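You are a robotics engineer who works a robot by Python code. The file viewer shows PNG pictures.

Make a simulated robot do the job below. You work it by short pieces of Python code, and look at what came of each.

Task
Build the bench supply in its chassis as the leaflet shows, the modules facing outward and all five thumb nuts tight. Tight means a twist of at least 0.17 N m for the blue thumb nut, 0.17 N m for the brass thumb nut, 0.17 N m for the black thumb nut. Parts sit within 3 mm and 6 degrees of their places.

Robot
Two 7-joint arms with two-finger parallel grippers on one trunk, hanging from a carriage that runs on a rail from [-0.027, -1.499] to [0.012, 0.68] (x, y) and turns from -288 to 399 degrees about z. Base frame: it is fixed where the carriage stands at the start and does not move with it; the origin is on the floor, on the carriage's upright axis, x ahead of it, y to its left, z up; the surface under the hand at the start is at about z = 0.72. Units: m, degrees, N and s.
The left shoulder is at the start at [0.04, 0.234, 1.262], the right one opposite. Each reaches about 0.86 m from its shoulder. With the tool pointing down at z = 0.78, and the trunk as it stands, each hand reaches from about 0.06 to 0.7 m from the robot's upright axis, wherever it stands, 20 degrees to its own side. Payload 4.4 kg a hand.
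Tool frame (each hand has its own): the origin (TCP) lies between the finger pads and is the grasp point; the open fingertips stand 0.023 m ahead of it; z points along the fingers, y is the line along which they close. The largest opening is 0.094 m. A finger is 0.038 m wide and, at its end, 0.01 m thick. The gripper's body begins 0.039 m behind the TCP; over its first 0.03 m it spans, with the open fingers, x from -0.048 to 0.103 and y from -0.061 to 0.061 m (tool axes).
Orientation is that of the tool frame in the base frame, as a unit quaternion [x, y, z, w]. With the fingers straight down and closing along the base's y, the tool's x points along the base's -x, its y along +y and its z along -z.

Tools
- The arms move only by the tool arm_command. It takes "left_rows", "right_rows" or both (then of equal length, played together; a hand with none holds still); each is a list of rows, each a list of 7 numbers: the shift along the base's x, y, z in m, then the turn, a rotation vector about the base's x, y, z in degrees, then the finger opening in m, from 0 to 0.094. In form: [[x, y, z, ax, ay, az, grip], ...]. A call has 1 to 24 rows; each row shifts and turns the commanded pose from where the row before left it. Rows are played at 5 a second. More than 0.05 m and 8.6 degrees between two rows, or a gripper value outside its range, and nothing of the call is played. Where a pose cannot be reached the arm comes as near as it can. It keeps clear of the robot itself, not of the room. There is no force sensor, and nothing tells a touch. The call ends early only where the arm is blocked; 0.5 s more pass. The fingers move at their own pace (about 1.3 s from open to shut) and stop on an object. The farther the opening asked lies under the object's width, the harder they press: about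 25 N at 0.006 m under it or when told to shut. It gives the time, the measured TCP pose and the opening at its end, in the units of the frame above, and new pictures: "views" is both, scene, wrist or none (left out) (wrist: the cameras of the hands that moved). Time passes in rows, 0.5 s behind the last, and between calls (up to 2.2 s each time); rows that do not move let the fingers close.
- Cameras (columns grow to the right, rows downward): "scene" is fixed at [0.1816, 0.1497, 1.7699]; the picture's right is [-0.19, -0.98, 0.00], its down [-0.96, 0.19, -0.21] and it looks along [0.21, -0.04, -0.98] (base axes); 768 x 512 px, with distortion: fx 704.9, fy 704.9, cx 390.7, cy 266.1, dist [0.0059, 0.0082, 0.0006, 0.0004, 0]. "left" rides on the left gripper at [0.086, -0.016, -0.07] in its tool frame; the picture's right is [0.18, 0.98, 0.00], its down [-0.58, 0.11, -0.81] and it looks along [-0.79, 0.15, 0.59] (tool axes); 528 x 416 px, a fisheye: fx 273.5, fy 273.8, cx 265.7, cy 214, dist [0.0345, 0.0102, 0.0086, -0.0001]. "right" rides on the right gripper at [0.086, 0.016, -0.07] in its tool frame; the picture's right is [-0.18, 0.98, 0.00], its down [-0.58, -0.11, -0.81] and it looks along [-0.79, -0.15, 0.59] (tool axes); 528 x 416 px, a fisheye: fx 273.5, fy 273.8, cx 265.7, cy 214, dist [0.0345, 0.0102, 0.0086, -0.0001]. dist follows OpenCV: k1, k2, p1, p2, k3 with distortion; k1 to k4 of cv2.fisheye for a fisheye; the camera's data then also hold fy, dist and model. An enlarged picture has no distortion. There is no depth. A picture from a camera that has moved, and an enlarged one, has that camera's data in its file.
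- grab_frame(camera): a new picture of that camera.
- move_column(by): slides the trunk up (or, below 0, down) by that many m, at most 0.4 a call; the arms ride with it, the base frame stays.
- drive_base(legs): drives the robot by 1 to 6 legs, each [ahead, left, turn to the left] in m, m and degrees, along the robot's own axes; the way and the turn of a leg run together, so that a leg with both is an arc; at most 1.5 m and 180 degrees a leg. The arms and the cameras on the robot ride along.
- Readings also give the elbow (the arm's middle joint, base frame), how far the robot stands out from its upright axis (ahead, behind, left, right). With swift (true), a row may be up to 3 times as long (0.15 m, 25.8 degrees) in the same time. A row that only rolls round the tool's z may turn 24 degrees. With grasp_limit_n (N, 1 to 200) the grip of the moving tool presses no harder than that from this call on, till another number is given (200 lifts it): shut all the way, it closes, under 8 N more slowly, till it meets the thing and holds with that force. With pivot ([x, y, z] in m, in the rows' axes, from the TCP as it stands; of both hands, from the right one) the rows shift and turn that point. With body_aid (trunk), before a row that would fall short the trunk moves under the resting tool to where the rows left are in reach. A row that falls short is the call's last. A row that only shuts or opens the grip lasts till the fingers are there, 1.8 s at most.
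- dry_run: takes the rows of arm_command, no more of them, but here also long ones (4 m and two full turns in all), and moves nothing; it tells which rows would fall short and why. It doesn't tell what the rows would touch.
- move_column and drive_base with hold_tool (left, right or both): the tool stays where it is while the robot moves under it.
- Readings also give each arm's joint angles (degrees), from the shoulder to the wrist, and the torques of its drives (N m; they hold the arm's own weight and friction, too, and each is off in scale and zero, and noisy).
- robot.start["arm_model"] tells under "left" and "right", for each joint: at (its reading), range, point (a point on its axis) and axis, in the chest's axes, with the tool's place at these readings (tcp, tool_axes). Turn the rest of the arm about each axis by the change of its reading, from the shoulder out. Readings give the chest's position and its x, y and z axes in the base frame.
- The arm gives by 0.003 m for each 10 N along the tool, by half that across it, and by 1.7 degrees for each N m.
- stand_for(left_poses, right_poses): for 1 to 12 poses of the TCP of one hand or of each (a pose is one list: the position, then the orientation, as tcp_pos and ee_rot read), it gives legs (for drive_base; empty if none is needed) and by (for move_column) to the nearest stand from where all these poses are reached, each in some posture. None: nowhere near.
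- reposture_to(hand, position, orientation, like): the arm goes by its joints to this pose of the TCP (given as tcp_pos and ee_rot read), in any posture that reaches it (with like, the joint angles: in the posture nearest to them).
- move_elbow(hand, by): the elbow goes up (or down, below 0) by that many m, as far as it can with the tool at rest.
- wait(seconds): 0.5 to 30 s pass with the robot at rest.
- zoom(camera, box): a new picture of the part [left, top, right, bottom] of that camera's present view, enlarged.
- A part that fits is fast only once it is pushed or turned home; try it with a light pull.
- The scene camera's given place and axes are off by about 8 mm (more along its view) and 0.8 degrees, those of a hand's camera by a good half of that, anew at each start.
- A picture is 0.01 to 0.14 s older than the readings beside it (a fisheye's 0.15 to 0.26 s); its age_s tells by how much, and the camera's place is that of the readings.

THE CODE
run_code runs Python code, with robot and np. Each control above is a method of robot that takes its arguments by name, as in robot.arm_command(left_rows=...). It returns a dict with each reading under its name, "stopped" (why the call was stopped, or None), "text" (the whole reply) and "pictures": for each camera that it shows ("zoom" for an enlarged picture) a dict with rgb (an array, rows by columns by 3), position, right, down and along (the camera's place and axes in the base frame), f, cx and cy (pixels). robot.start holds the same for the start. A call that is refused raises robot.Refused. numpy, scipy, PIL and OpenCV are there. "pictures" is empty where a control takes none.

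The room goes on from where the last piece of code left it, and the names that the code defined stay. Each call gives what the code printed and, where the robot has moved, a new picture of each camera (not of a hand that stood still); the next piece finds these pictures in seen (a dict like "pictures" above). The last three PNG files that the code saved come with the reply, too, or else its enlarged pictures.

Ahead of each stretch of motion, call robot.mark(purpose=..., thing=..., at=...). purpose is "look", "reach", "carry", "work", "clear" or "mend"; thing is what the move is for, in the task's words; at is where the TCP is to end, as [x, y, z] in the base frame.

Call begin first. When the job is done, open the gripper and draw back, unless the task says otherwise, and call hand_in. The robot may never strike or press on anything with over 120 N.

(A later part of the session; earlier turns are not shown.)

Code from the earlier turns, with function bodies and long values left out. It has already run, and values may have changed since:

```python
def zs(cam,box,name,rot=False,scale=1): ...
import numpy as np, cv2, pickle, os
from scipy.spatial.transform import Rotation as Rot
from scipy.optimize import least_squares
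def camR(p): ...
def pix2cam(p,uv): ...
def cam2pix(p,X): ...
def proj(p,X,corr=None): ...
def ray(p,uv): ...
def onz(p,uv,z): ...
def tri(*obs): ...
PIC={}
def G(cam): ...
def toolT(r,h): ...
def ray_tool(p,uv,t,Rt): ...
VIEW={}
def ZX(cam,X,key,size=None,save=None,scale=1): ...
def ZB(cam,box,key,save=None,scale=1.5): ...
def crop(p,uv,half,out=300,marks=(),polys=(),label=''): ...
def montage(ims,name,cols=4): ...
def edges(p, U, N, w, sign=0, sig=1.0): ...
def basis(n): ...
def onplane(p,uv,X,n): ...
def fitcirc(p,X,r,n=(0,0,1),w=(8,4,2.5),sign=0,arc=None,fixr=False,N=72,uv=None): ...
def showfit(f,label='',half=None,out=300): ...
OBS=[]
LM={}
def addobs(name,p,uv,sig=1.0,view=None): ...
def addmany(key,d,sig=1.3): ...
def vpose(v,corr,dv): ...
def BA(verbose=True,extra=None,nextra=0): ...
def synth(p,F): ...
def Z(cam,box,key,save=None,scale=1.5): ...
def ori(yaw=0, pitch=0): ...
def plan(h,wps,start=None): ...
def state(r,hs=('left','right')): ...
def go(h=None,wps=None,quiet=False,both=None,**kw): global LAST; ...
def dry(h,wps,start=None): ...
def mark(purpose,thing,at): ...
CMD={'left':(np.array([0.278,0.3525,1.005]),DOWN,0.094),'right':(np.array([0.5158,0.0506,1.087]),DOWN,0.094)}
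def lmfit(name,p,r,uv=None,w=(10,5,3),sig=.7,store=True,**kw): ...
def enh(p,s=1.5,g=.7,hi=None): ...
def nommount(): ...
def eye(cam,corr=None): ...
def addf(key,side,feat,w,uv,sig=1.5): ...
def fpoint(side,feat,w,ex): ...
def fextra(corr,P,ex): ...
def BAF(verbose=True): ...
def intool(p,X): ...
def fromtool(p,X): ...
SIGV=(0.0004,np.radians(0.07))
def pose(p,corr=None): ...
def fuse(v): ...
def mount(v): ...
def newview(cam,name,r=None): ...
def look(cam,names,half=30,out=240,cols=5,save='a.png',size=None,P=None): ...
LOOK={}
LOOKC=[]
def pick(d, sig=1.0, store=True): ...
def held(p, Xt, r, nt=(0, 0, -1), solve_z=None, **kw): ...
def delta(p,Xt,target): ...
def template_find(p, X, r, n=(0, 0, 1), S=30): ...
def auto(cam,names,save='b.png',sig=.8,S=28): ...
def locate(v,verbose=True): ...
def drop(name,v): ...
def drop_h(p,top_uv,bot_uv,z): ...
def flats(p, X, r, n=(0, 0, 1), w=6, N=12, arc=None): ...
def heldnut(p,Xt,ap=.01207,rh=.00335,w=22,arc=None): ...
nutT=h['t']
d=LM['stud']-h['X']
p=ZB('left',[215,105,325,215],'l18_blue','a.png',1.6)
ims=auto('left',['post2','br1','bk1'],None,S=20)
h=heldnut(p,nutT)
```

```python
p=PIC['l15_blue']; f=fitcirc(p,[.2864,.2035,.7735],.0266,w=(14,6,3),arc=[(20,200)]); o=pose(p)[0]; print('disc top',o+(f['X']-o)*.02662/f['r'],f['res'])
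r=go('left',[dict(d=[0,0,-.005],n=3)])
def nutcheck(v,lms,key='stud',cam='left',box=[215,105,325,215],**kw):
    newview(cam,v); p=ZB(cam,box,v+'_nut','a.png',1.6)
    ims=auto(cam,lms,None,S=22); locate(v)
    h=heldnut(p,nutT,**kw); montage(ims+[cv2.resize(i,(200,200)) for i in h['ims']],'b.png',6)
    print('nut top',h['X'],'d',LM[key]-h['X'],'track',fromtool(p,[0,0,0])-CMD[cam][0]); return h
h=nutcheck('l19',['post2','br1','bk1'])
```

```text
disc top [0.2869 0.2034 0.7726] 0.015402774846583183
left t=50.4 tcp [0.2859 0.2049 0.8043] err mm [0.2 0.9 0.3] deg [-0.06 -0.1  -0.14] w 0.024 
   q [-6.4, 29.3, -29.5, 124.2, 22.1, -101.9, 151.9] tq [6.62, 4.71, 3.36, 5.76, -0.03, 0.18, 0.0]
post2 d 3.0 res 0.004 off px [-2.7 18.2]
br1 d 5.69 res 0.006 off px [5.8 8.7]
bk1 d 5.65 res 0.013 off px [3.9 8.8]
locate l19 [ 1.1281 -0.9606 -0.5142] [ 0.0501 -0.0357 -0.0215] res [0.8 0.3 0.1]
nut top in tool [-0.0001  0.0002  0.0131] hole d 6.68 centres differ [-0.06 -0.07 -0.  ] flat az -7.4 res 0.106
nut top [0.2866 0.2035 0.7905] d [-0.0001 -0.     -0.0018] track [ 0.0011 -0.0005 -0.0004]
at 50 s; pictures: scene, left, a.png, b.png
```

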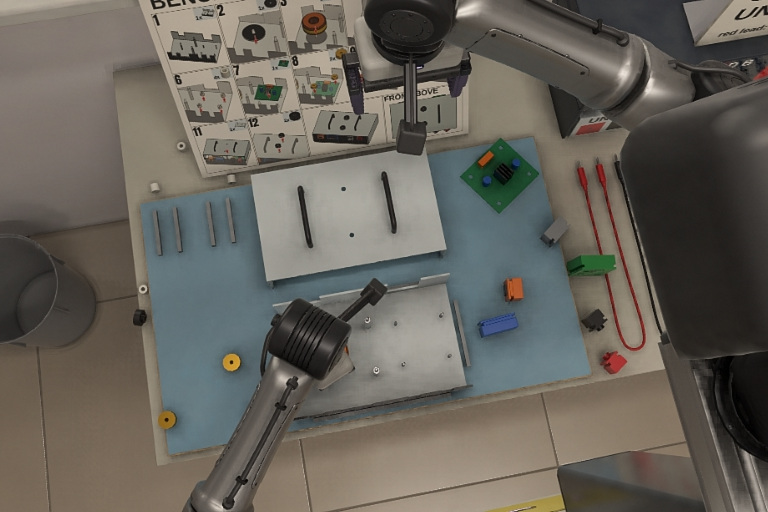

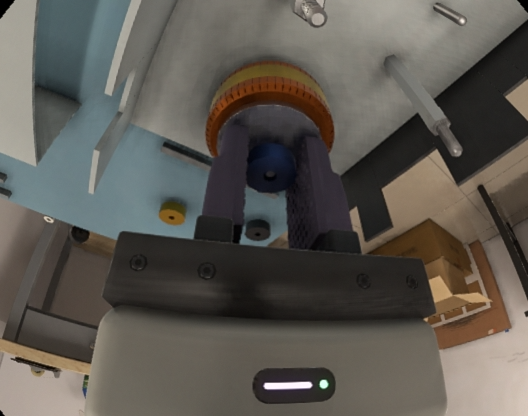

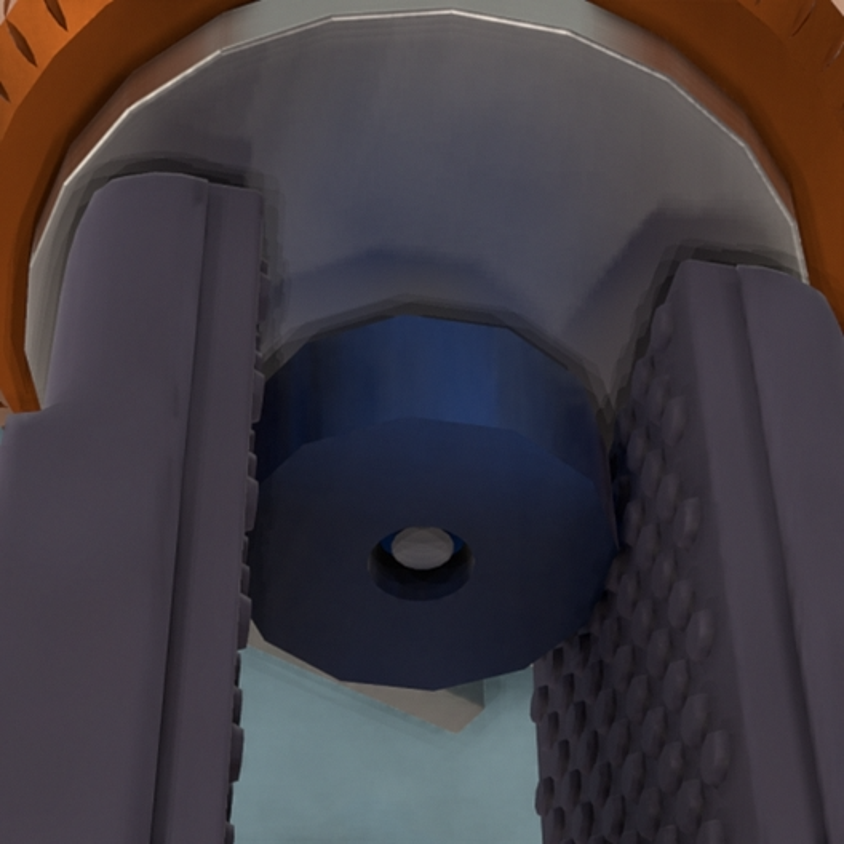

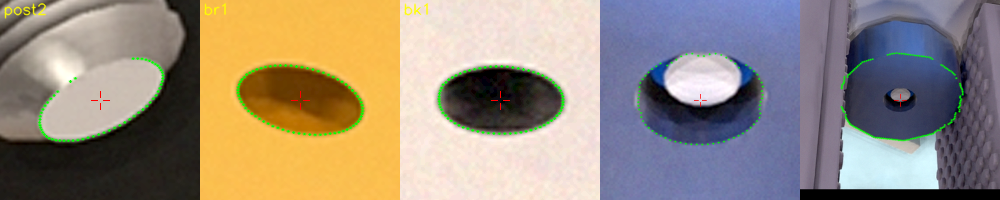

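```python
r=go('left',[dict(d=[0,0,-.0035],n=2)])
h=nutcheck('l20',['post2','br1','bk1'])
```

```text
left t=51.0 tcp [0.2859 0.2038 0.8035] err mm [ 0.2 -0.2  3. ] deg [-0.16 -0.03 -0.14] w 0.024 
   q [-6.4, 29.3, -29.5, 124.0, 22.1, -101.8, 151.8] tq [6.32, 4.95, 3.38, 4.33, -0.34, 0.63, 0.05]
post2 d 3.06 res 0.004 off px [17.7 15.7]
br1 d 5.72 res 0.007 off px [5.4 8.5]
bk1 d 5.7 res 0.012 off px [7.3 9.6]
locate l20 [ 0.9807  0.179  -1.4812] [ 0.018  -0.0493 -0.0412] res [0.9 0.4 0.4]
nut top in tool [0.0002 0.0001 0.013 ] hole d 6.72 centres differ [-0.01 -0.    0.  ] flat az -7.8 res 0.015
nut top [0.2867 0.2033 0.789 ] d [-0.0003  0.0001 -0.0002] track [ 0.0011 -0.0004  0.0015]
at 51 s; pictures: scene, a.png, b.png
```

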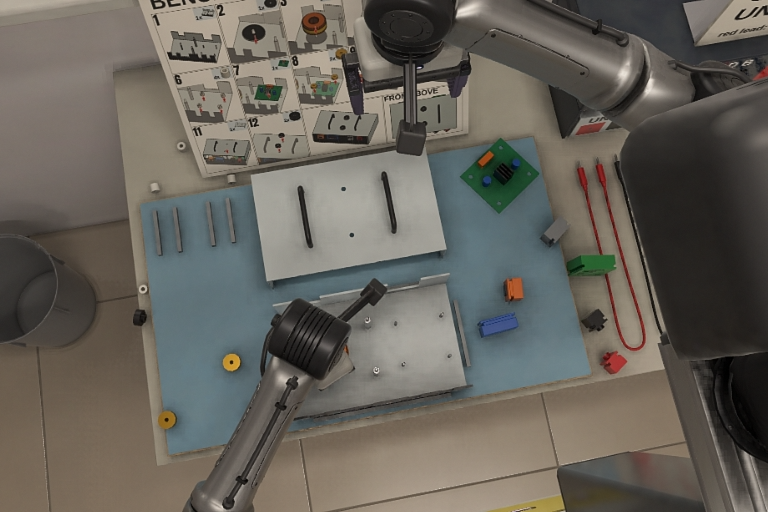

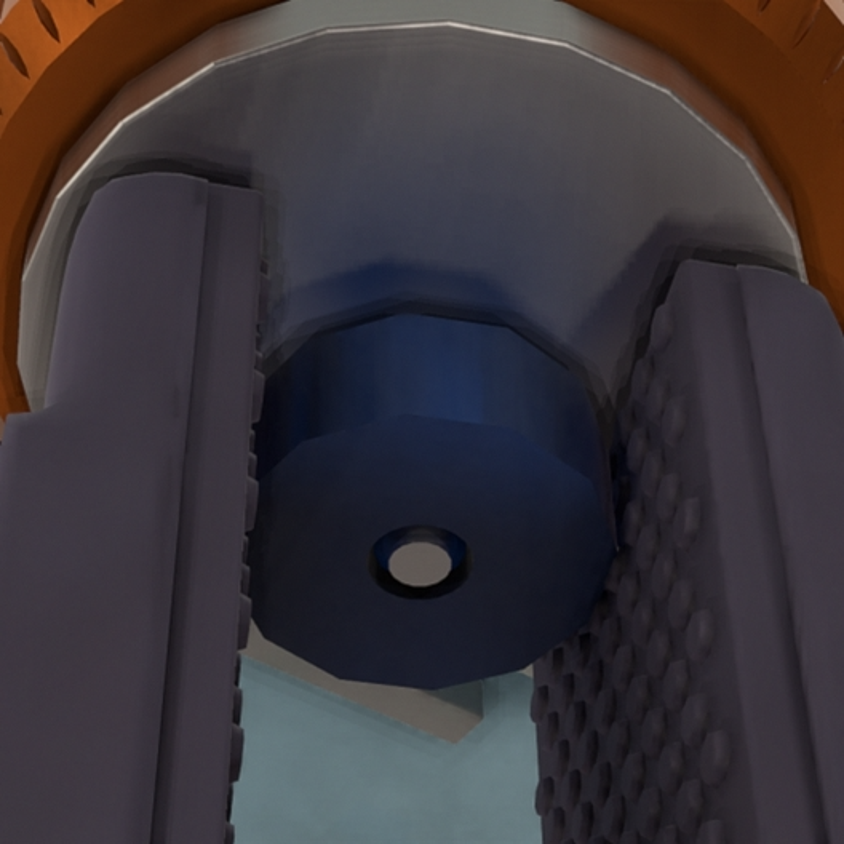

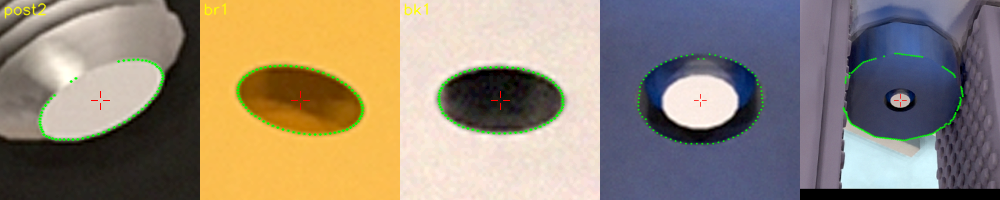

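```python
r=go('left',[dict(spin=-168,a=24)])
h=nutcheck('l21',['br1','bk1','s_rl'] if 0 else [])
```

```text
left t=52.8 tcp [0.2863 0.2028 0.8027] err mm [ 0.6 -1.2  2.2] deg [-0.11 -0.2   0.21] w 0.024 
   q [25.7, 49.6, -73.1, 123.8, 38.2, -83.2, 15.3] tq [9.69, 8.89, 4.48, 3.03, -0.03, -0.15, -0.05]
Traceback (most recent call last):
  File "code50", line 2, in <module>
    h=nutcheck('l21',['br1','bk1','s_rl'] if 0 else [])
  File "code48", line 5, in nutcheck
    ims=auto(cam,lms,None,S=22); locate(v)
                                 ~~~~~~^^^
  File "code33", line 27, in locate
    s=least_squares(f,np.zeros(6),loss='soft_l1',f_scale=2); DV[v]=s.x/1000
  File "code33", line 25, in f
    c,R=vpose(v,CORR,x/1000); d=(P-c)@R; L=np.linalg.norm(d,axis=1)[:,None]
                                 ~^~
ValueError: operands could not be broadcast together with shapes (0,) (3,)
at 53 s; pictures: scene, left, a.png
```

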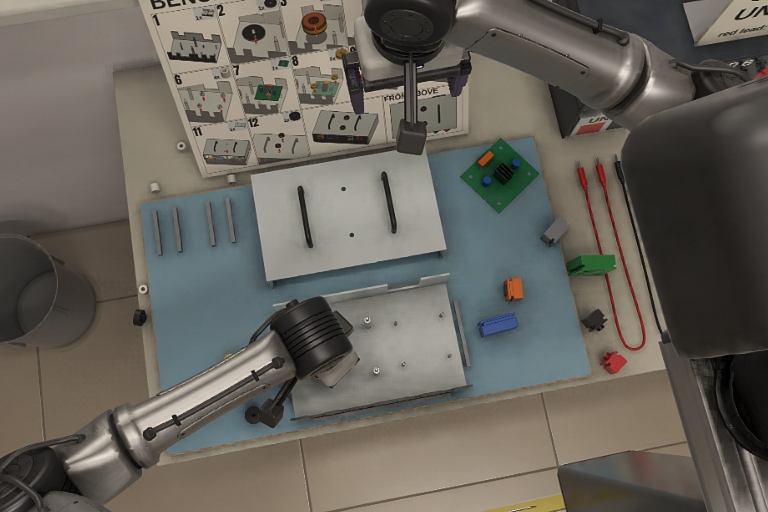

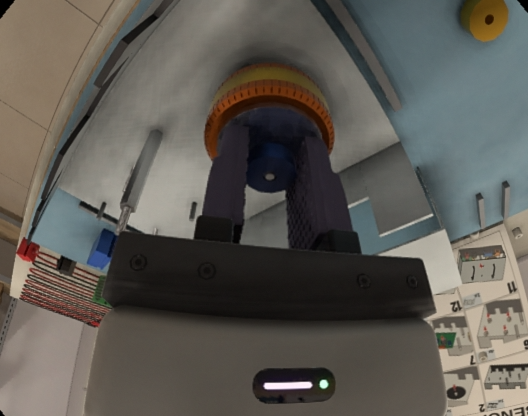

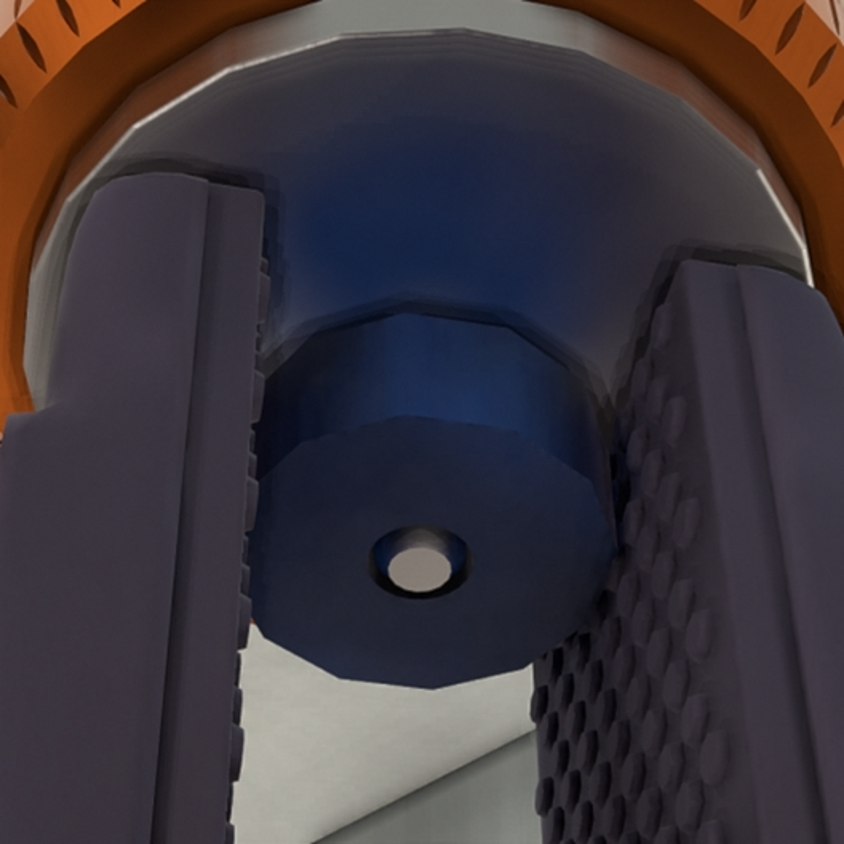

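```python
def protr(v=None,cam='left',rs=.002,rh=.00335,key=None,box=[215,105,325,215],save='a.png'):
    if key is None:
        newview(cam,v); p=ZB(cam,box,v+'_nut',save,1.6)
    else: p=PIC[key]
    h=heldnut(p,nutT,rh=rh); best=None
    o,R=pose(p); e,Re=eye(cam); n=R@Re.T@np.array([0,0,-1.])
    uv=template_find(p,h['X']+n*.001,rs,n,S=36); f=fitcirc(p,h['X'],rs,n,uv=uv,w=(3,2.5))
    oo,d=ray(p,f['uv']); s=np.linalg.lstsq(np.c_[n,-d[0]],oo-h['X'],rcond=None)[0]
    print('stud above nut top mm',round(s[0]*1000,2),'d',round(2000*f['r'],2)); montage(h['ims']+[showfit(f)],'b.png'); return h,s[0]
protr(key='l20_nut'); protr(key='l21_nut')
print(robot.dry_run(left_rows=[[0,0,0,0,0,-24,.016]]*10)['text'])
```

```text
nut top in tool [0.0002 0.0001 0.013 ] hole d 6.72 centres differ [-0.01 -0.    0.  ] flat az -7.8 res 0.015
stud above nut top mm 0.13 d 3.99
nut top in tool [-0.0001  0.0002  0.0133] hole d 6.72 centres differ [-0.    0.01 -0.  ] flat az 4.7 res 0.016
stud above nut top mm 0.61 d 4.03
left hand would fall short: row 10 (row 10: joint 3, 7 at its end (1 is at the shoulder); short by 0.003 m and 8.0 degrees; another posture of the arm reaches the last pose; with body_aid the robot looks for a place from which the rows are in reach)
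at 53 s; pictures: scene, b.png
```

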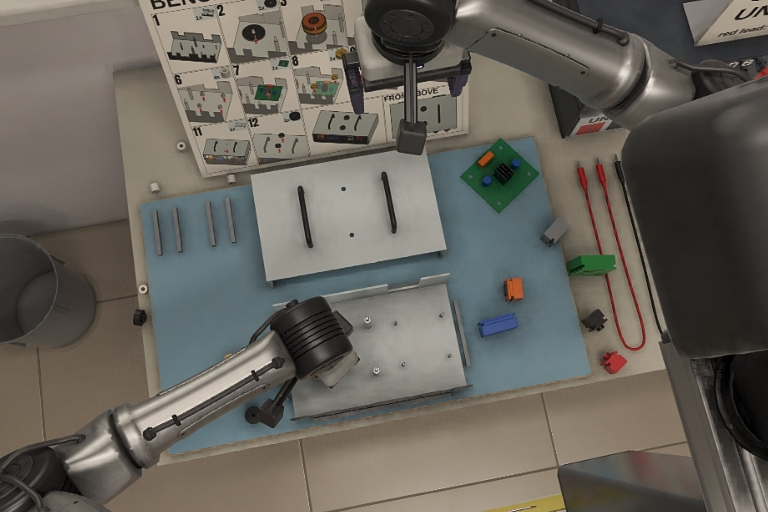

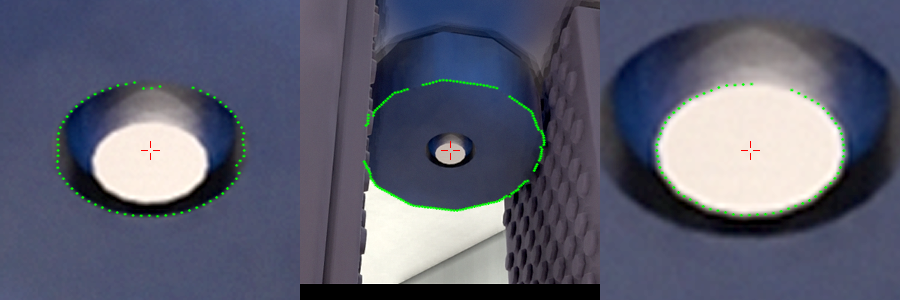

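```python
r=go('left',[dict(spin=-162,a=24)]); print(r['left_elbow'])
protr('l22')
```

```text
left t=54.7 tcp [0.2848 0.2054 0.8025] err mm [-0.9  1.4  2. ] deg [0.04 0.11 0.19] w 0.024 
   q [55.6, 49.1, -109.6, 123.8, 42.8, -69.1, -129.8] tq [14.35, 4.53, 5.55, 2.66, -0.27, 0.08, -0.03]
[0.2538, 0.4969, 1.1043]
nut top in tool [-0.0001  0.0002  0.0132] hole d 6.71 centres differ [-0.01 -0.02 -0.  ] flat az -7.2 res 0.016
stud above nut top mm 1.06 d 4.03
at 55 s; pictures: scene, left, a.png, b.png
```

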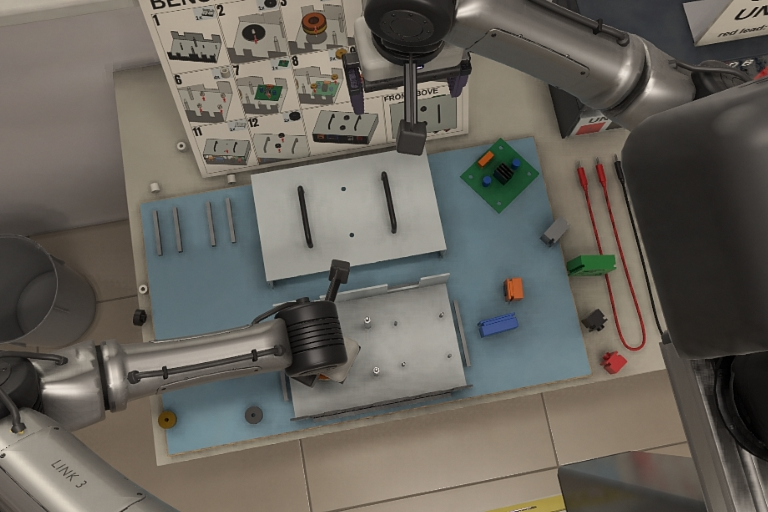

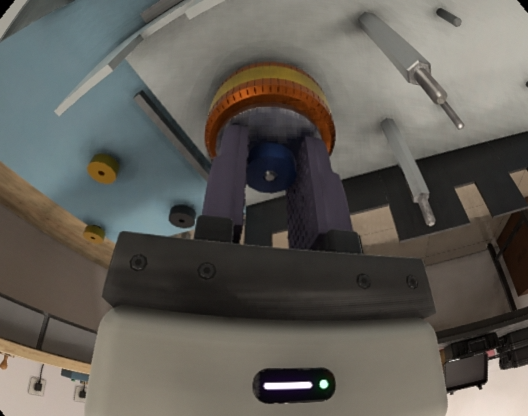

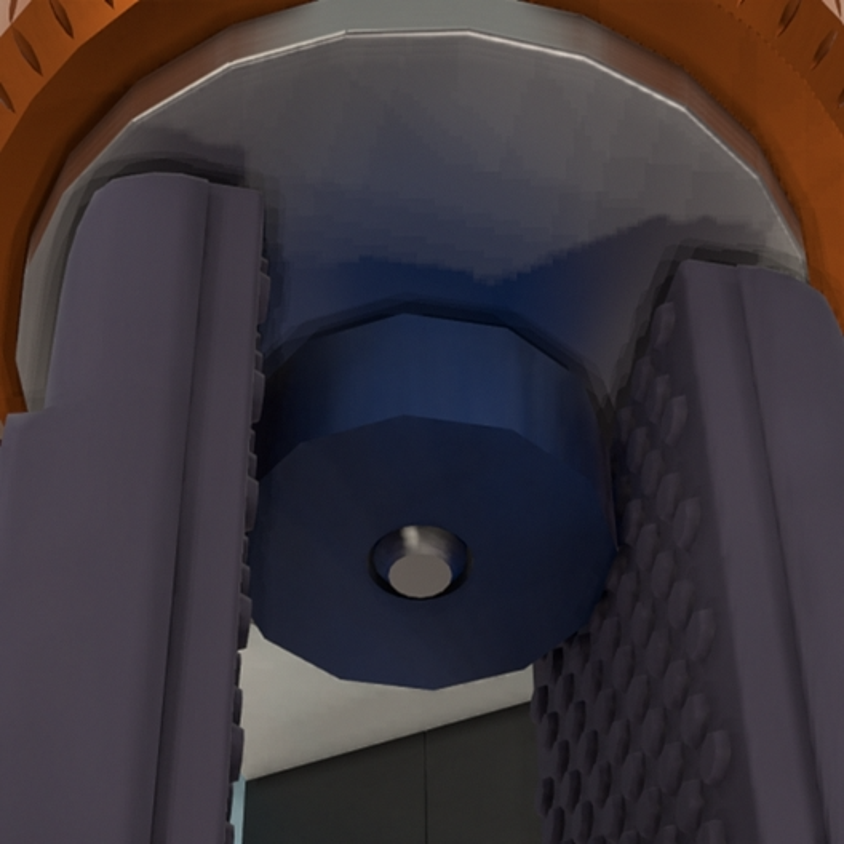

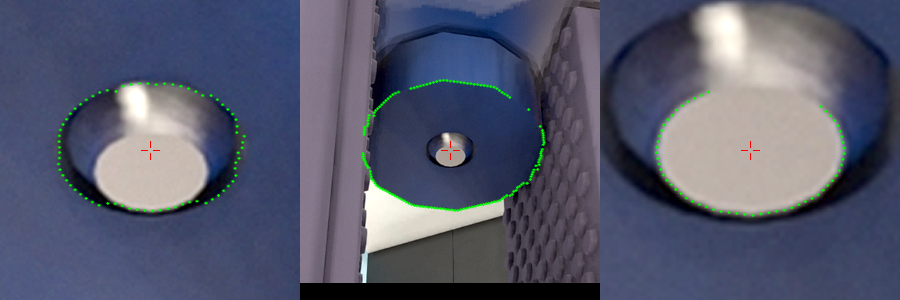

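```python
look('left',['post1','post2','s_rl','s_fl','br1','br2','bk1','wRLi','wRLo','stud'],half=44,cols=5,save='c.png'); LK=(dict(LOOK),list(LOOKC))
ZB('left',[335,150,455,260],'l22_fw1',None,2); ZB('left',[420,140,528,250],'l22_fw2',None,2)
r=go('left',[dict(d=[0,0,.0013],n=1),dict(g=.036,n=1),dict(spin=330,a=24),dict(g=.016,n=1),dict(spin=-180,a=24)])
protr('l23')
```

```text
left t=61.8 tcp [0.2849 0.2037 0.8013] err mm [-0.8 -0.3 -0.5] deg [ 0.03 -0.16 -0.08] w 0.0234 
   q [28.9, 50.1, -77.1, 123.8, 38.7, -81.8, 4.9] tq [11.32, 7.25, 5.14, 4.34, 0.13, 0.08, -0.01]
nut top in tool [-0.0042  0.0008  0.0151] hole d 6.48 centres differ [ 0.   -0.12 -0.  ] flat az -7.6 res 0.065
stud above nut top mm 1.34 d 4.17
at 62 s; pictures: scene, left, c.png, a.png, b.png
```

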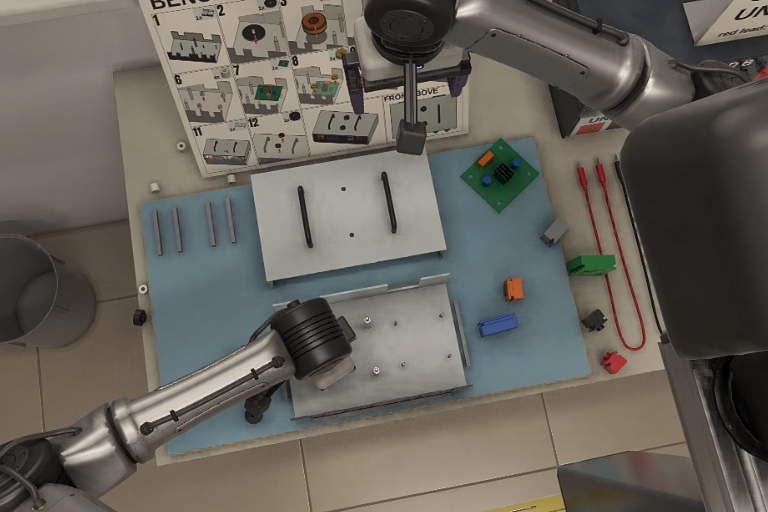

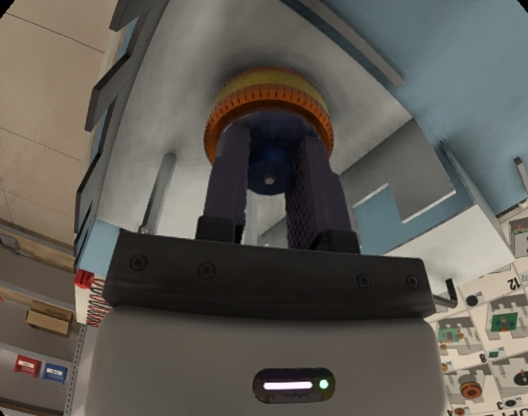

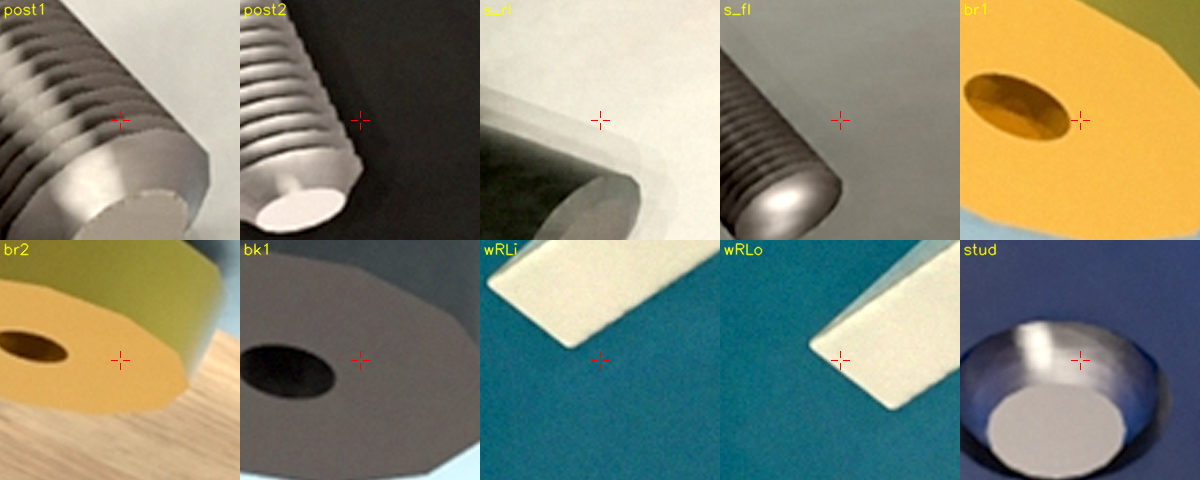

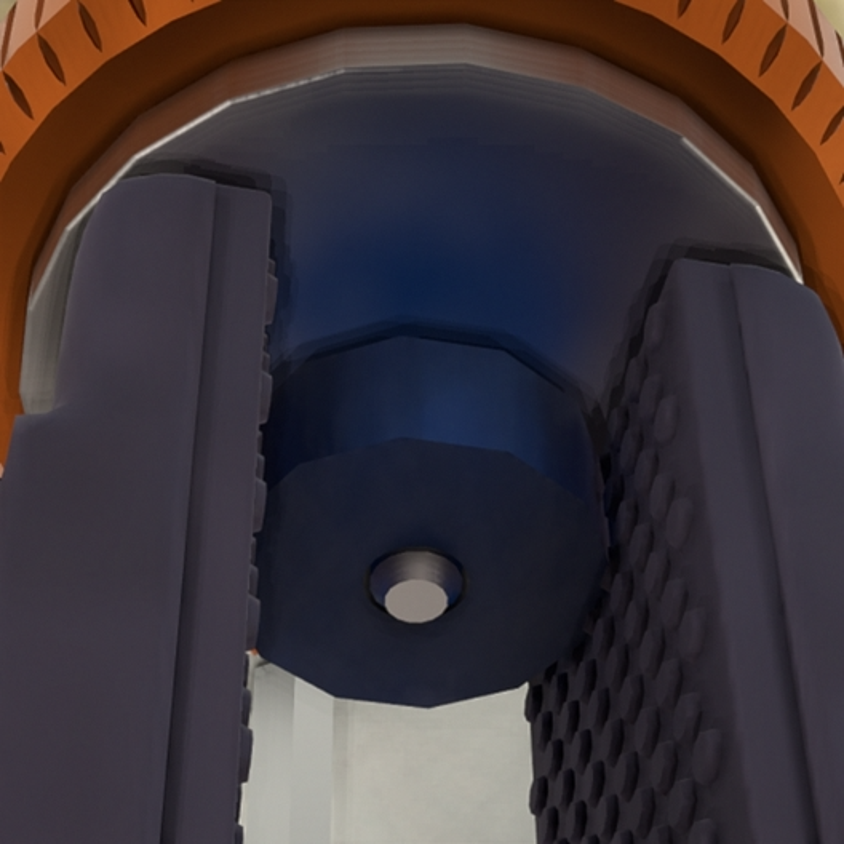

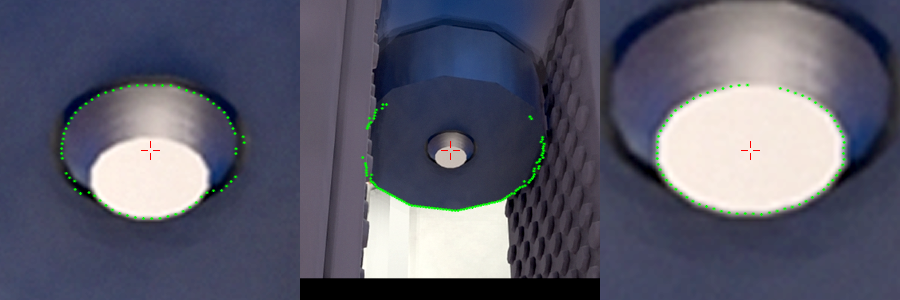

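```python
LOOK.clear();LOOK.update(LK[0]);LOOKC[:]=LK[1]
pick({'post1':(132,230),'post2':(300,211),'br1':(1017,107),'br2':(31,347),'bk1':(283,372),'wRLi':(570,348),'wRLo':(809,345),'stud':(1057,431)},1.2); pick({'s_fl':(789,207)},2.5)
print(PIC['l22_post1']['position'],VIEW['l22']['raw'][0],np.degrees(Rot.from_matrix(camR(PIC['l22_post1'])@VIEW['l22']['raw'][1].T).as_rotvec()))
old=SIGV; SIGV=(.003,np.radians(1)); locate('l22'); SIGV=old
print(fromtool(PIC['l22_nut'],[0,0,0]),fromtool(PIC['l22_nut'],[-.0001,.0002,.0132]))
r=go('left',[dict(spin=-150,a=24)]); protr('l24')
```

```text
[0.3644 0.1643 0.8727] [0.3644 0.1643 0.8727] [0. 0. 0.]
locate l22 [ 1.6072  1.1233 -1.4562] [ 0.0903  1.3225 -1.0807] res [1.9 1.1 0.1 0.6 0.7 0.4 0.4 1.  0.9]
[0.2863 0.2036 0.8007] [0.2861 0.2036 0.7875]
left t=63.5 tcp [0.2851 0.2035 0.8009] err mm [-0.6 -0.5 -0.9] deg [-0.04 -0.11 -0.17] w 0.0234 
   q [56.4, 48.9, -110.8, 123.6, 42.7, -68.3, -129.5] tq [13.61, 5.78, 4.87, 4.92, 0.35, -0.28, 0.01]
nut top in tool [-0.0064  0.0011  0.0168] hole d 6.67 centres differ [ 0.08 -0.03  0.  ] flat az -8.0 res 0.102
stud above nut top mm 1.36 d 4.26
at 64 s; pictures: scene, left, a.png, b.png
```

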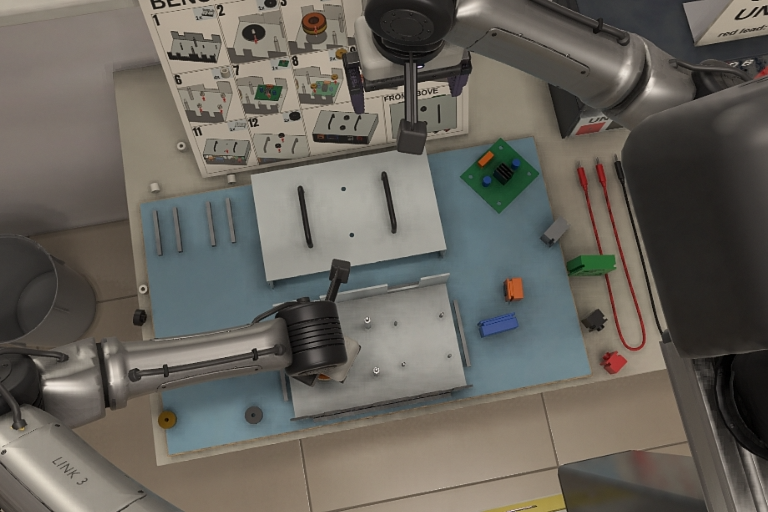

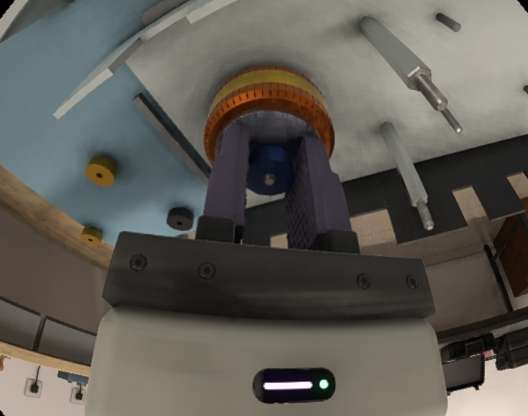

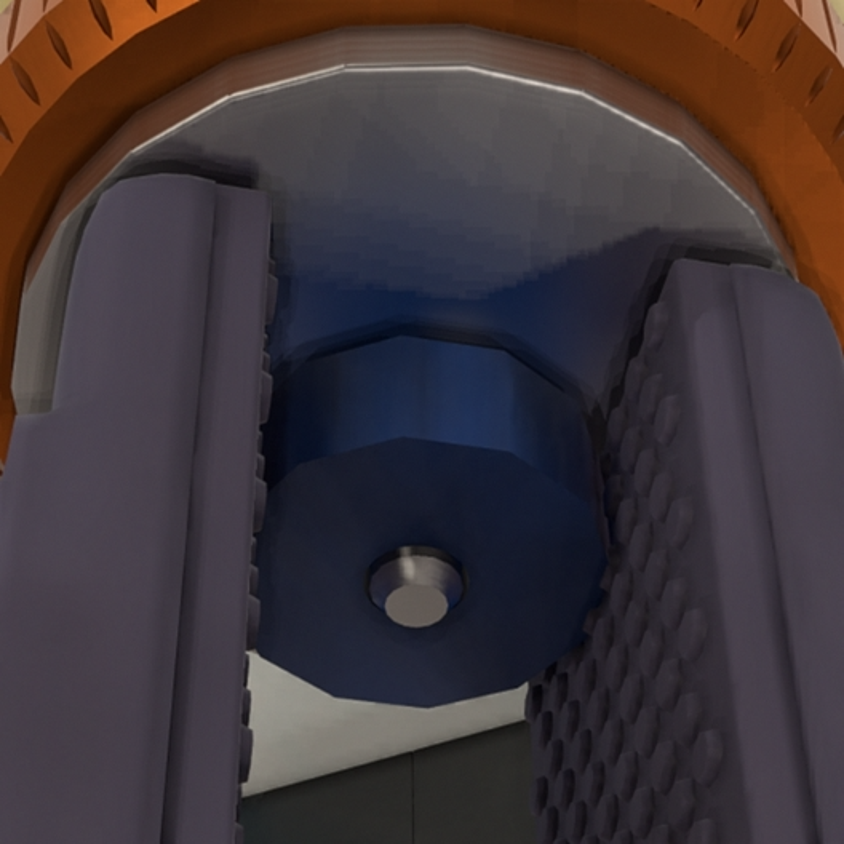

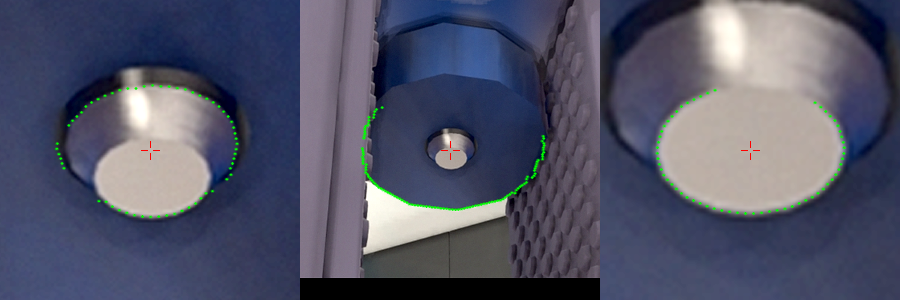

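```python
OBS[:]=[o for o in OBS if o[1]!='l22']
r=go('left',[dict(g=.036,n=1),dict(spin=330,a=24),dict(g=.016,n=1),dict(spin=-48,a=24)])
def tq7(r,h='left'): return r[h+'_joint torques'][6]
tot=48
while tot<300 and tq7(r)>-.09:
    r=go('left',[dict(spin=-36,a=18)],quiet=True); tot+=36
    print(tot,tq7(r),r['left_width'],np.degrees((Rot.from_quat(r['left_ee_rot'])*CMD['left'][1].inv()).as_rotvec()).round(2))
newview('left','l25'); ZB('left',[215,105,325,215],'l25_nut','a.png',1.6)
```

```text
left t=69.0 tcp [0.2863 0.2029 0.8028] err mm [ 0.6 -1.1  1. ] deg [-0.19 -0.12  0.01] w 0.0226 
   q [3.4, 40.1, -44.4, 123.7, 30.2, -94.7, 117.7] tq [8.4, 7.11, 5.12, 4.37, 0.0, -0.34, 0.02]
84 0.11 0.0225 [-0.25  0.06 -0.12]
120 0.03 0.0225 [0.12 0.11 0.2 ]
156 0.07 0.0225 [ 0.21 -0.09  0.06]
192 0.03 0.0225 [-0.13 -0.34 -0.02]
228 0.0 0.0225 [-0.29 -0.18  0.01]
264 0.0 0.0225 [-0.06 -0.25 -0.34]
300 -0.01 0.0225 [-0.35 -0.09 -0.26]
at 75 s; pictures: scene, left, a.png
```

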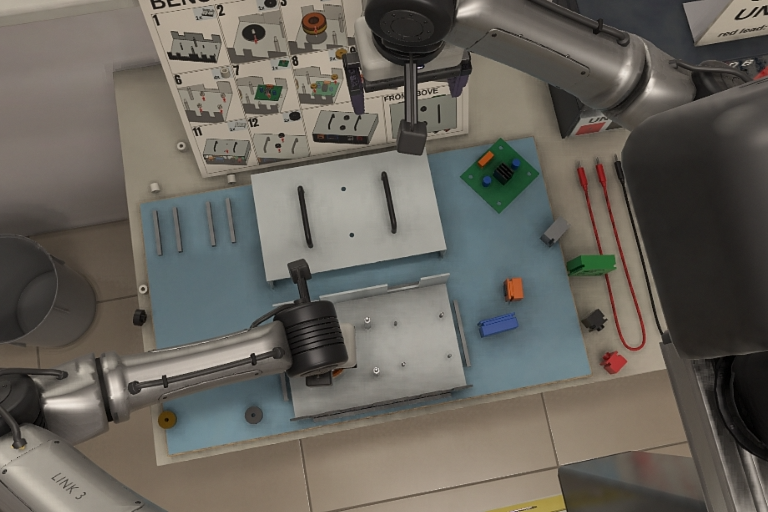

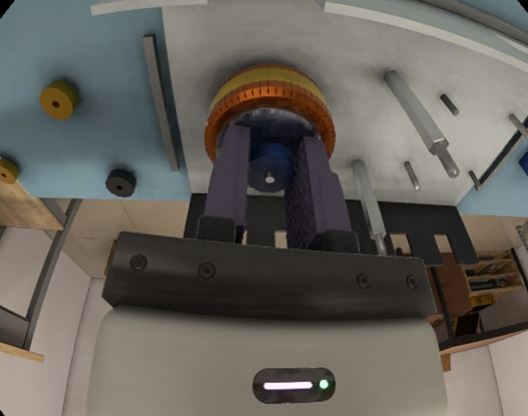

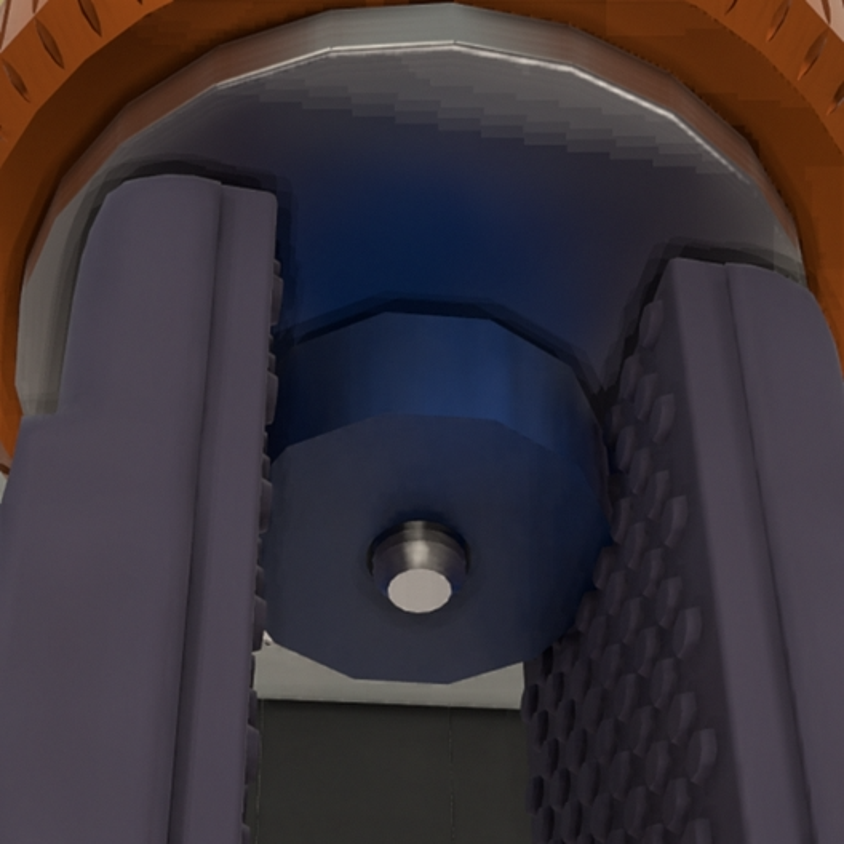

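```python
def polyfit_tool(p,Xt,ap=.01207,az=0,w=(14,8,4,3),use=None,N=12):
    # N-gon top face, level in the tool frame; solves centre (3) and turn
    cam=p['cam']; e,Re=eye(cam); x=np.r_[np.array(Xt)*1000,az]
    ks=use if use is not None else range(N); hw=ap*np.tan(np.pi/N); ss=np.linspace(-.8,.8,9)*hw
    def pts(x):
        P=[];T=[]
        for k in ks:
            a=np.radians(x[3])+k*2*np.pi/N; n=np.array([np.cos(a),np.sin(a),0]); t=np.array([-n[1],n[0],0])
            P.append(x[:3]/1000+ap*n+ss[:,None]*t); T.append(np.tile(t,(len(ss),1)))
        return np.vstack(P),np.vstack(T)
    pj=lambda P:cam2pix(p,(P-e)@Re)
    for ww in w:
        P,T=pts(x); U=pj(P); Tp=pj(P+1e-5*T)-U; Nn=np.c_[Tp[:,1],-Tp[:,0]]; Nn/=np.linalg.norm(Nn,axis=1)[:,None]
        E,g=edges(p,U,Nn,ww); wt=np.clip(g/(np.percentile(g,40)+1e-6),0,1)
        s=least_squares(lambda x:wt*((pj(pts(x)[0])-E)*Nn).sum(1),x,loss='cauchy',f_scale=max(.6,ww/5)); x=s.x
    return dict(t=x[:3]/1000,az=x[3],uv=pj(x[None,:3]/1000)[0],E=E,p=p,res=np.median(abs(s.fun)))
def protr2(key,Xt,rs=.002,az=0,uv=None,ims=None):
    p=PIC[key]; f=polyfit_tool(p,Xt,az=az,use=[11,0,1,5,6,7,4]); cam=p['cam']
    o,R=pose(p); e,Re=eye(cam); n=R@Re.T@np.array([0,0,-1.]); X=fromtool(p,f['t'])
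    if uv is None: uv=template_find(p,X+n*.002,rs,n,S=30)
    g=fitcirc(p,X,rs,n,uv=uv,w=(4,2.5)); oo,d=ray(p,g['uv']); s=np.linalg.lstsq(np.c_[n,-d[0]],oo-X,rcond=None)[0]
    print(key,'nut',f['t'],'az',round(f['az'],1),'res',round(f['res'],2),'stud above',round(s[0]*1000,2))
    if ims is not None: ims.append(showfit(f,key))
    return f,s[0]
ims=[]
for k,X in [('l20_nut',[0,0,.013]),('l22_nut',[0,0,.013]),('l23_nut',[-.002,0,.013]),('l24_nut',[-.002,0,.013]),('l25_nut',[0,0,.013])]: protr2(k,X,ims=ims)
montage(ims,'a.png',5)
```

```text
l20_nut nut [0.0002 0.0001 0.013 ] az -0.4 res 0.09 stud above 0.13
l22_nut nut [-0.0001  0.0002  0.0132] az -0.7 res 0.06 stud above 1.06
l23_nut nut [-0.0012  0.0001  0.0125] az -0.3 res 0.1 stud above 1.55
l24_nut nut [-0.0011  0.0001  0.0124] az -0.1 res 0.14 stud above 1.94
l25_nut nut [-0.0003  0.0001  0.0138] az -5.8 res 0.2 stud above 2.77
at 75 s; pictures: a.png
```

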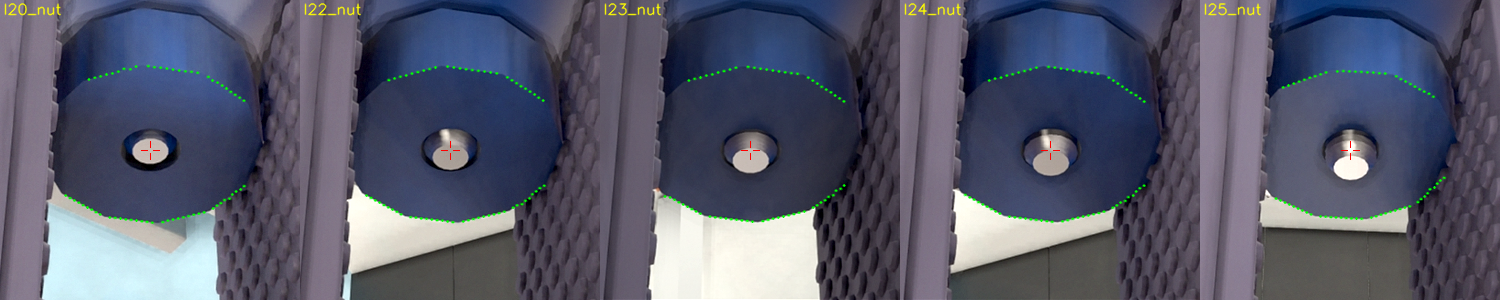

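```python
r=go('left',[dict(g=.036,n=1),dict(spin=275.8,a=24),dict(n=1),dict(g=.016,n=1),dict(spin=-120,a=24),dict(n=1)])
newview('left','l26'); ZB('left',[215,105,325,215],'l26_nut','a.png',1.6)
ims=[]; protr2('l26_nut',[0,0,.0135],ims=ims); montage(ims,'b.png')
```

```text
left t=80.7 tcp [0.2864 0.2026 0.8011] err mm [ 0.7 -1.4 -0.7] deg [ 0.14  0.08 -0.21] w 0.0225 
   q [22.4, 48.9, -69.1, 123.8, 37.4, -84.9, 36.6] tq [10.23, 8.61, 5.77, 4.44, 0.04, 0.07, -0.04]
l26_nut nut [-0.0012  0.0001  0.0144] az -5.5 res 0.11 stud above 3.09
at 81 s; pictures: scene, left, a.png, b.png
```

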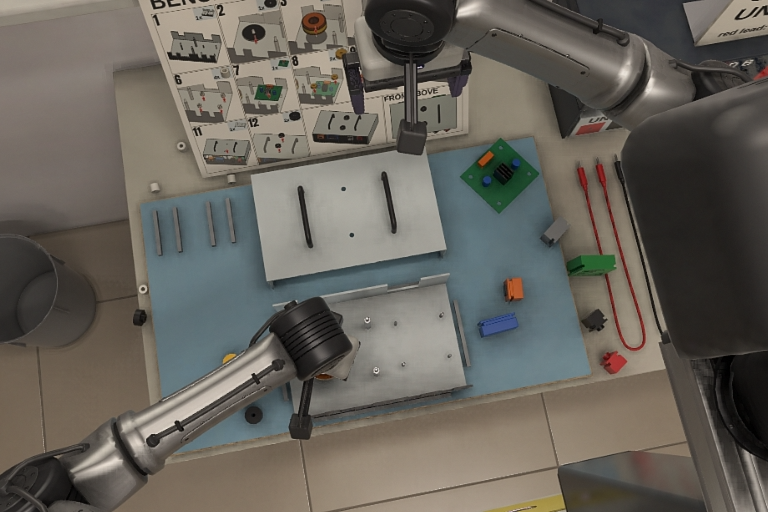

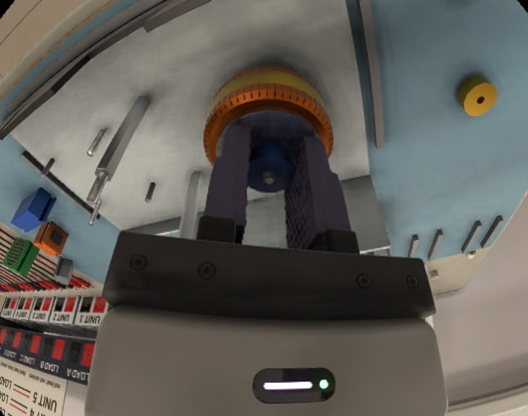

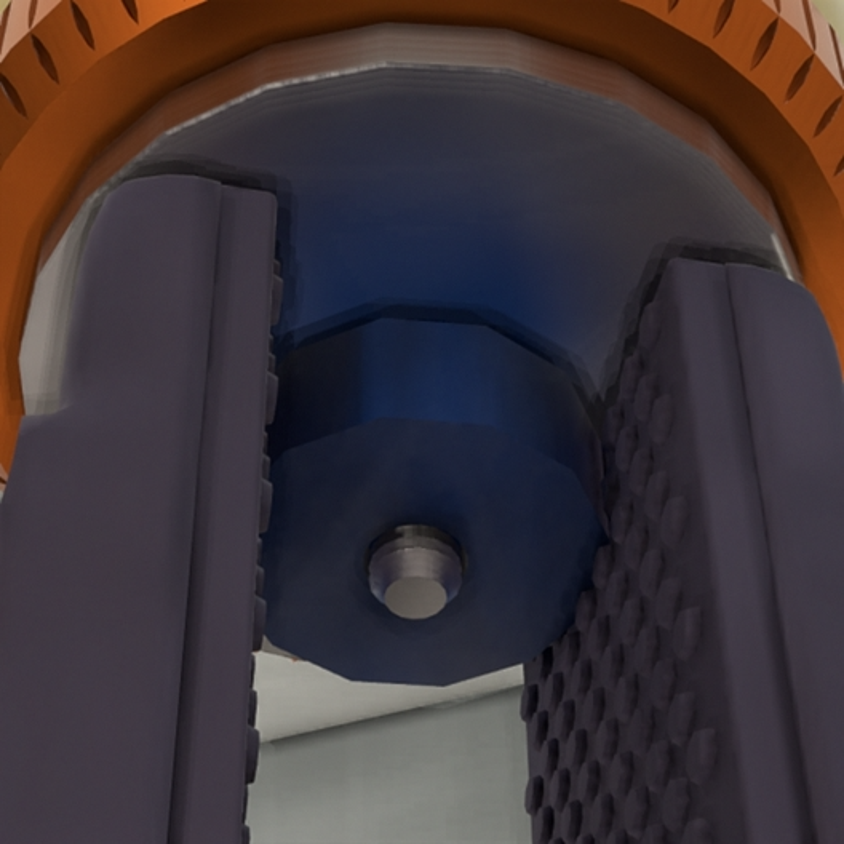

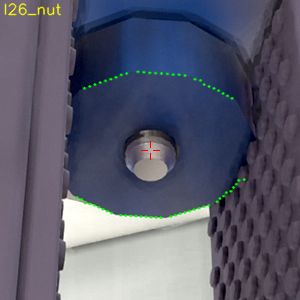

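```python
def turnstep(h,deg,a=15):
    r=go(h,[dict(spin=-deg,a=a)],quiet=True)
    print(deg,'tq',r[h+'_joint torques'][4:],'w',r[h+'_width'],'q7',r[h+'_joint angles'][6],np.degrees((Rot.from_quat(r[h+'_ee_rot'])*CMD[h][1].inv()).as_rotvec()).round(2)); return r
for i in range(3):
    r=turnstep('left',30)
    if tq7(r)<-.12: break
newview('left','l27'); ZB('left',[215,105,325,215],'l27_nut','a.png',1.6)
ims=[]; protr2('l27_nut',[0,0,.0142],az=-5,ims=ims); montage(ims,'b.png')
```

```text
30 tq [0.03, -0.2, 0.03] w 0.0225 q7 9.9 [ 0.16  0.04 -0.22]
30 tq [0.23, -0.16, 0.0] w 0.0225 q7 -16.2 [ 0.08 -0.24 -0.07]
30 tq [0.24, 0.13, 0.08] w 0.0225 q7 -43.4 [ 0.01 -0.26 -0.16]
l27_nut nut [-0.0012  0.0001  0.0143] az -6.0 res 0.15 stud above 3.34
at 84 s; pictures: scene, left, a.png, b.png
```

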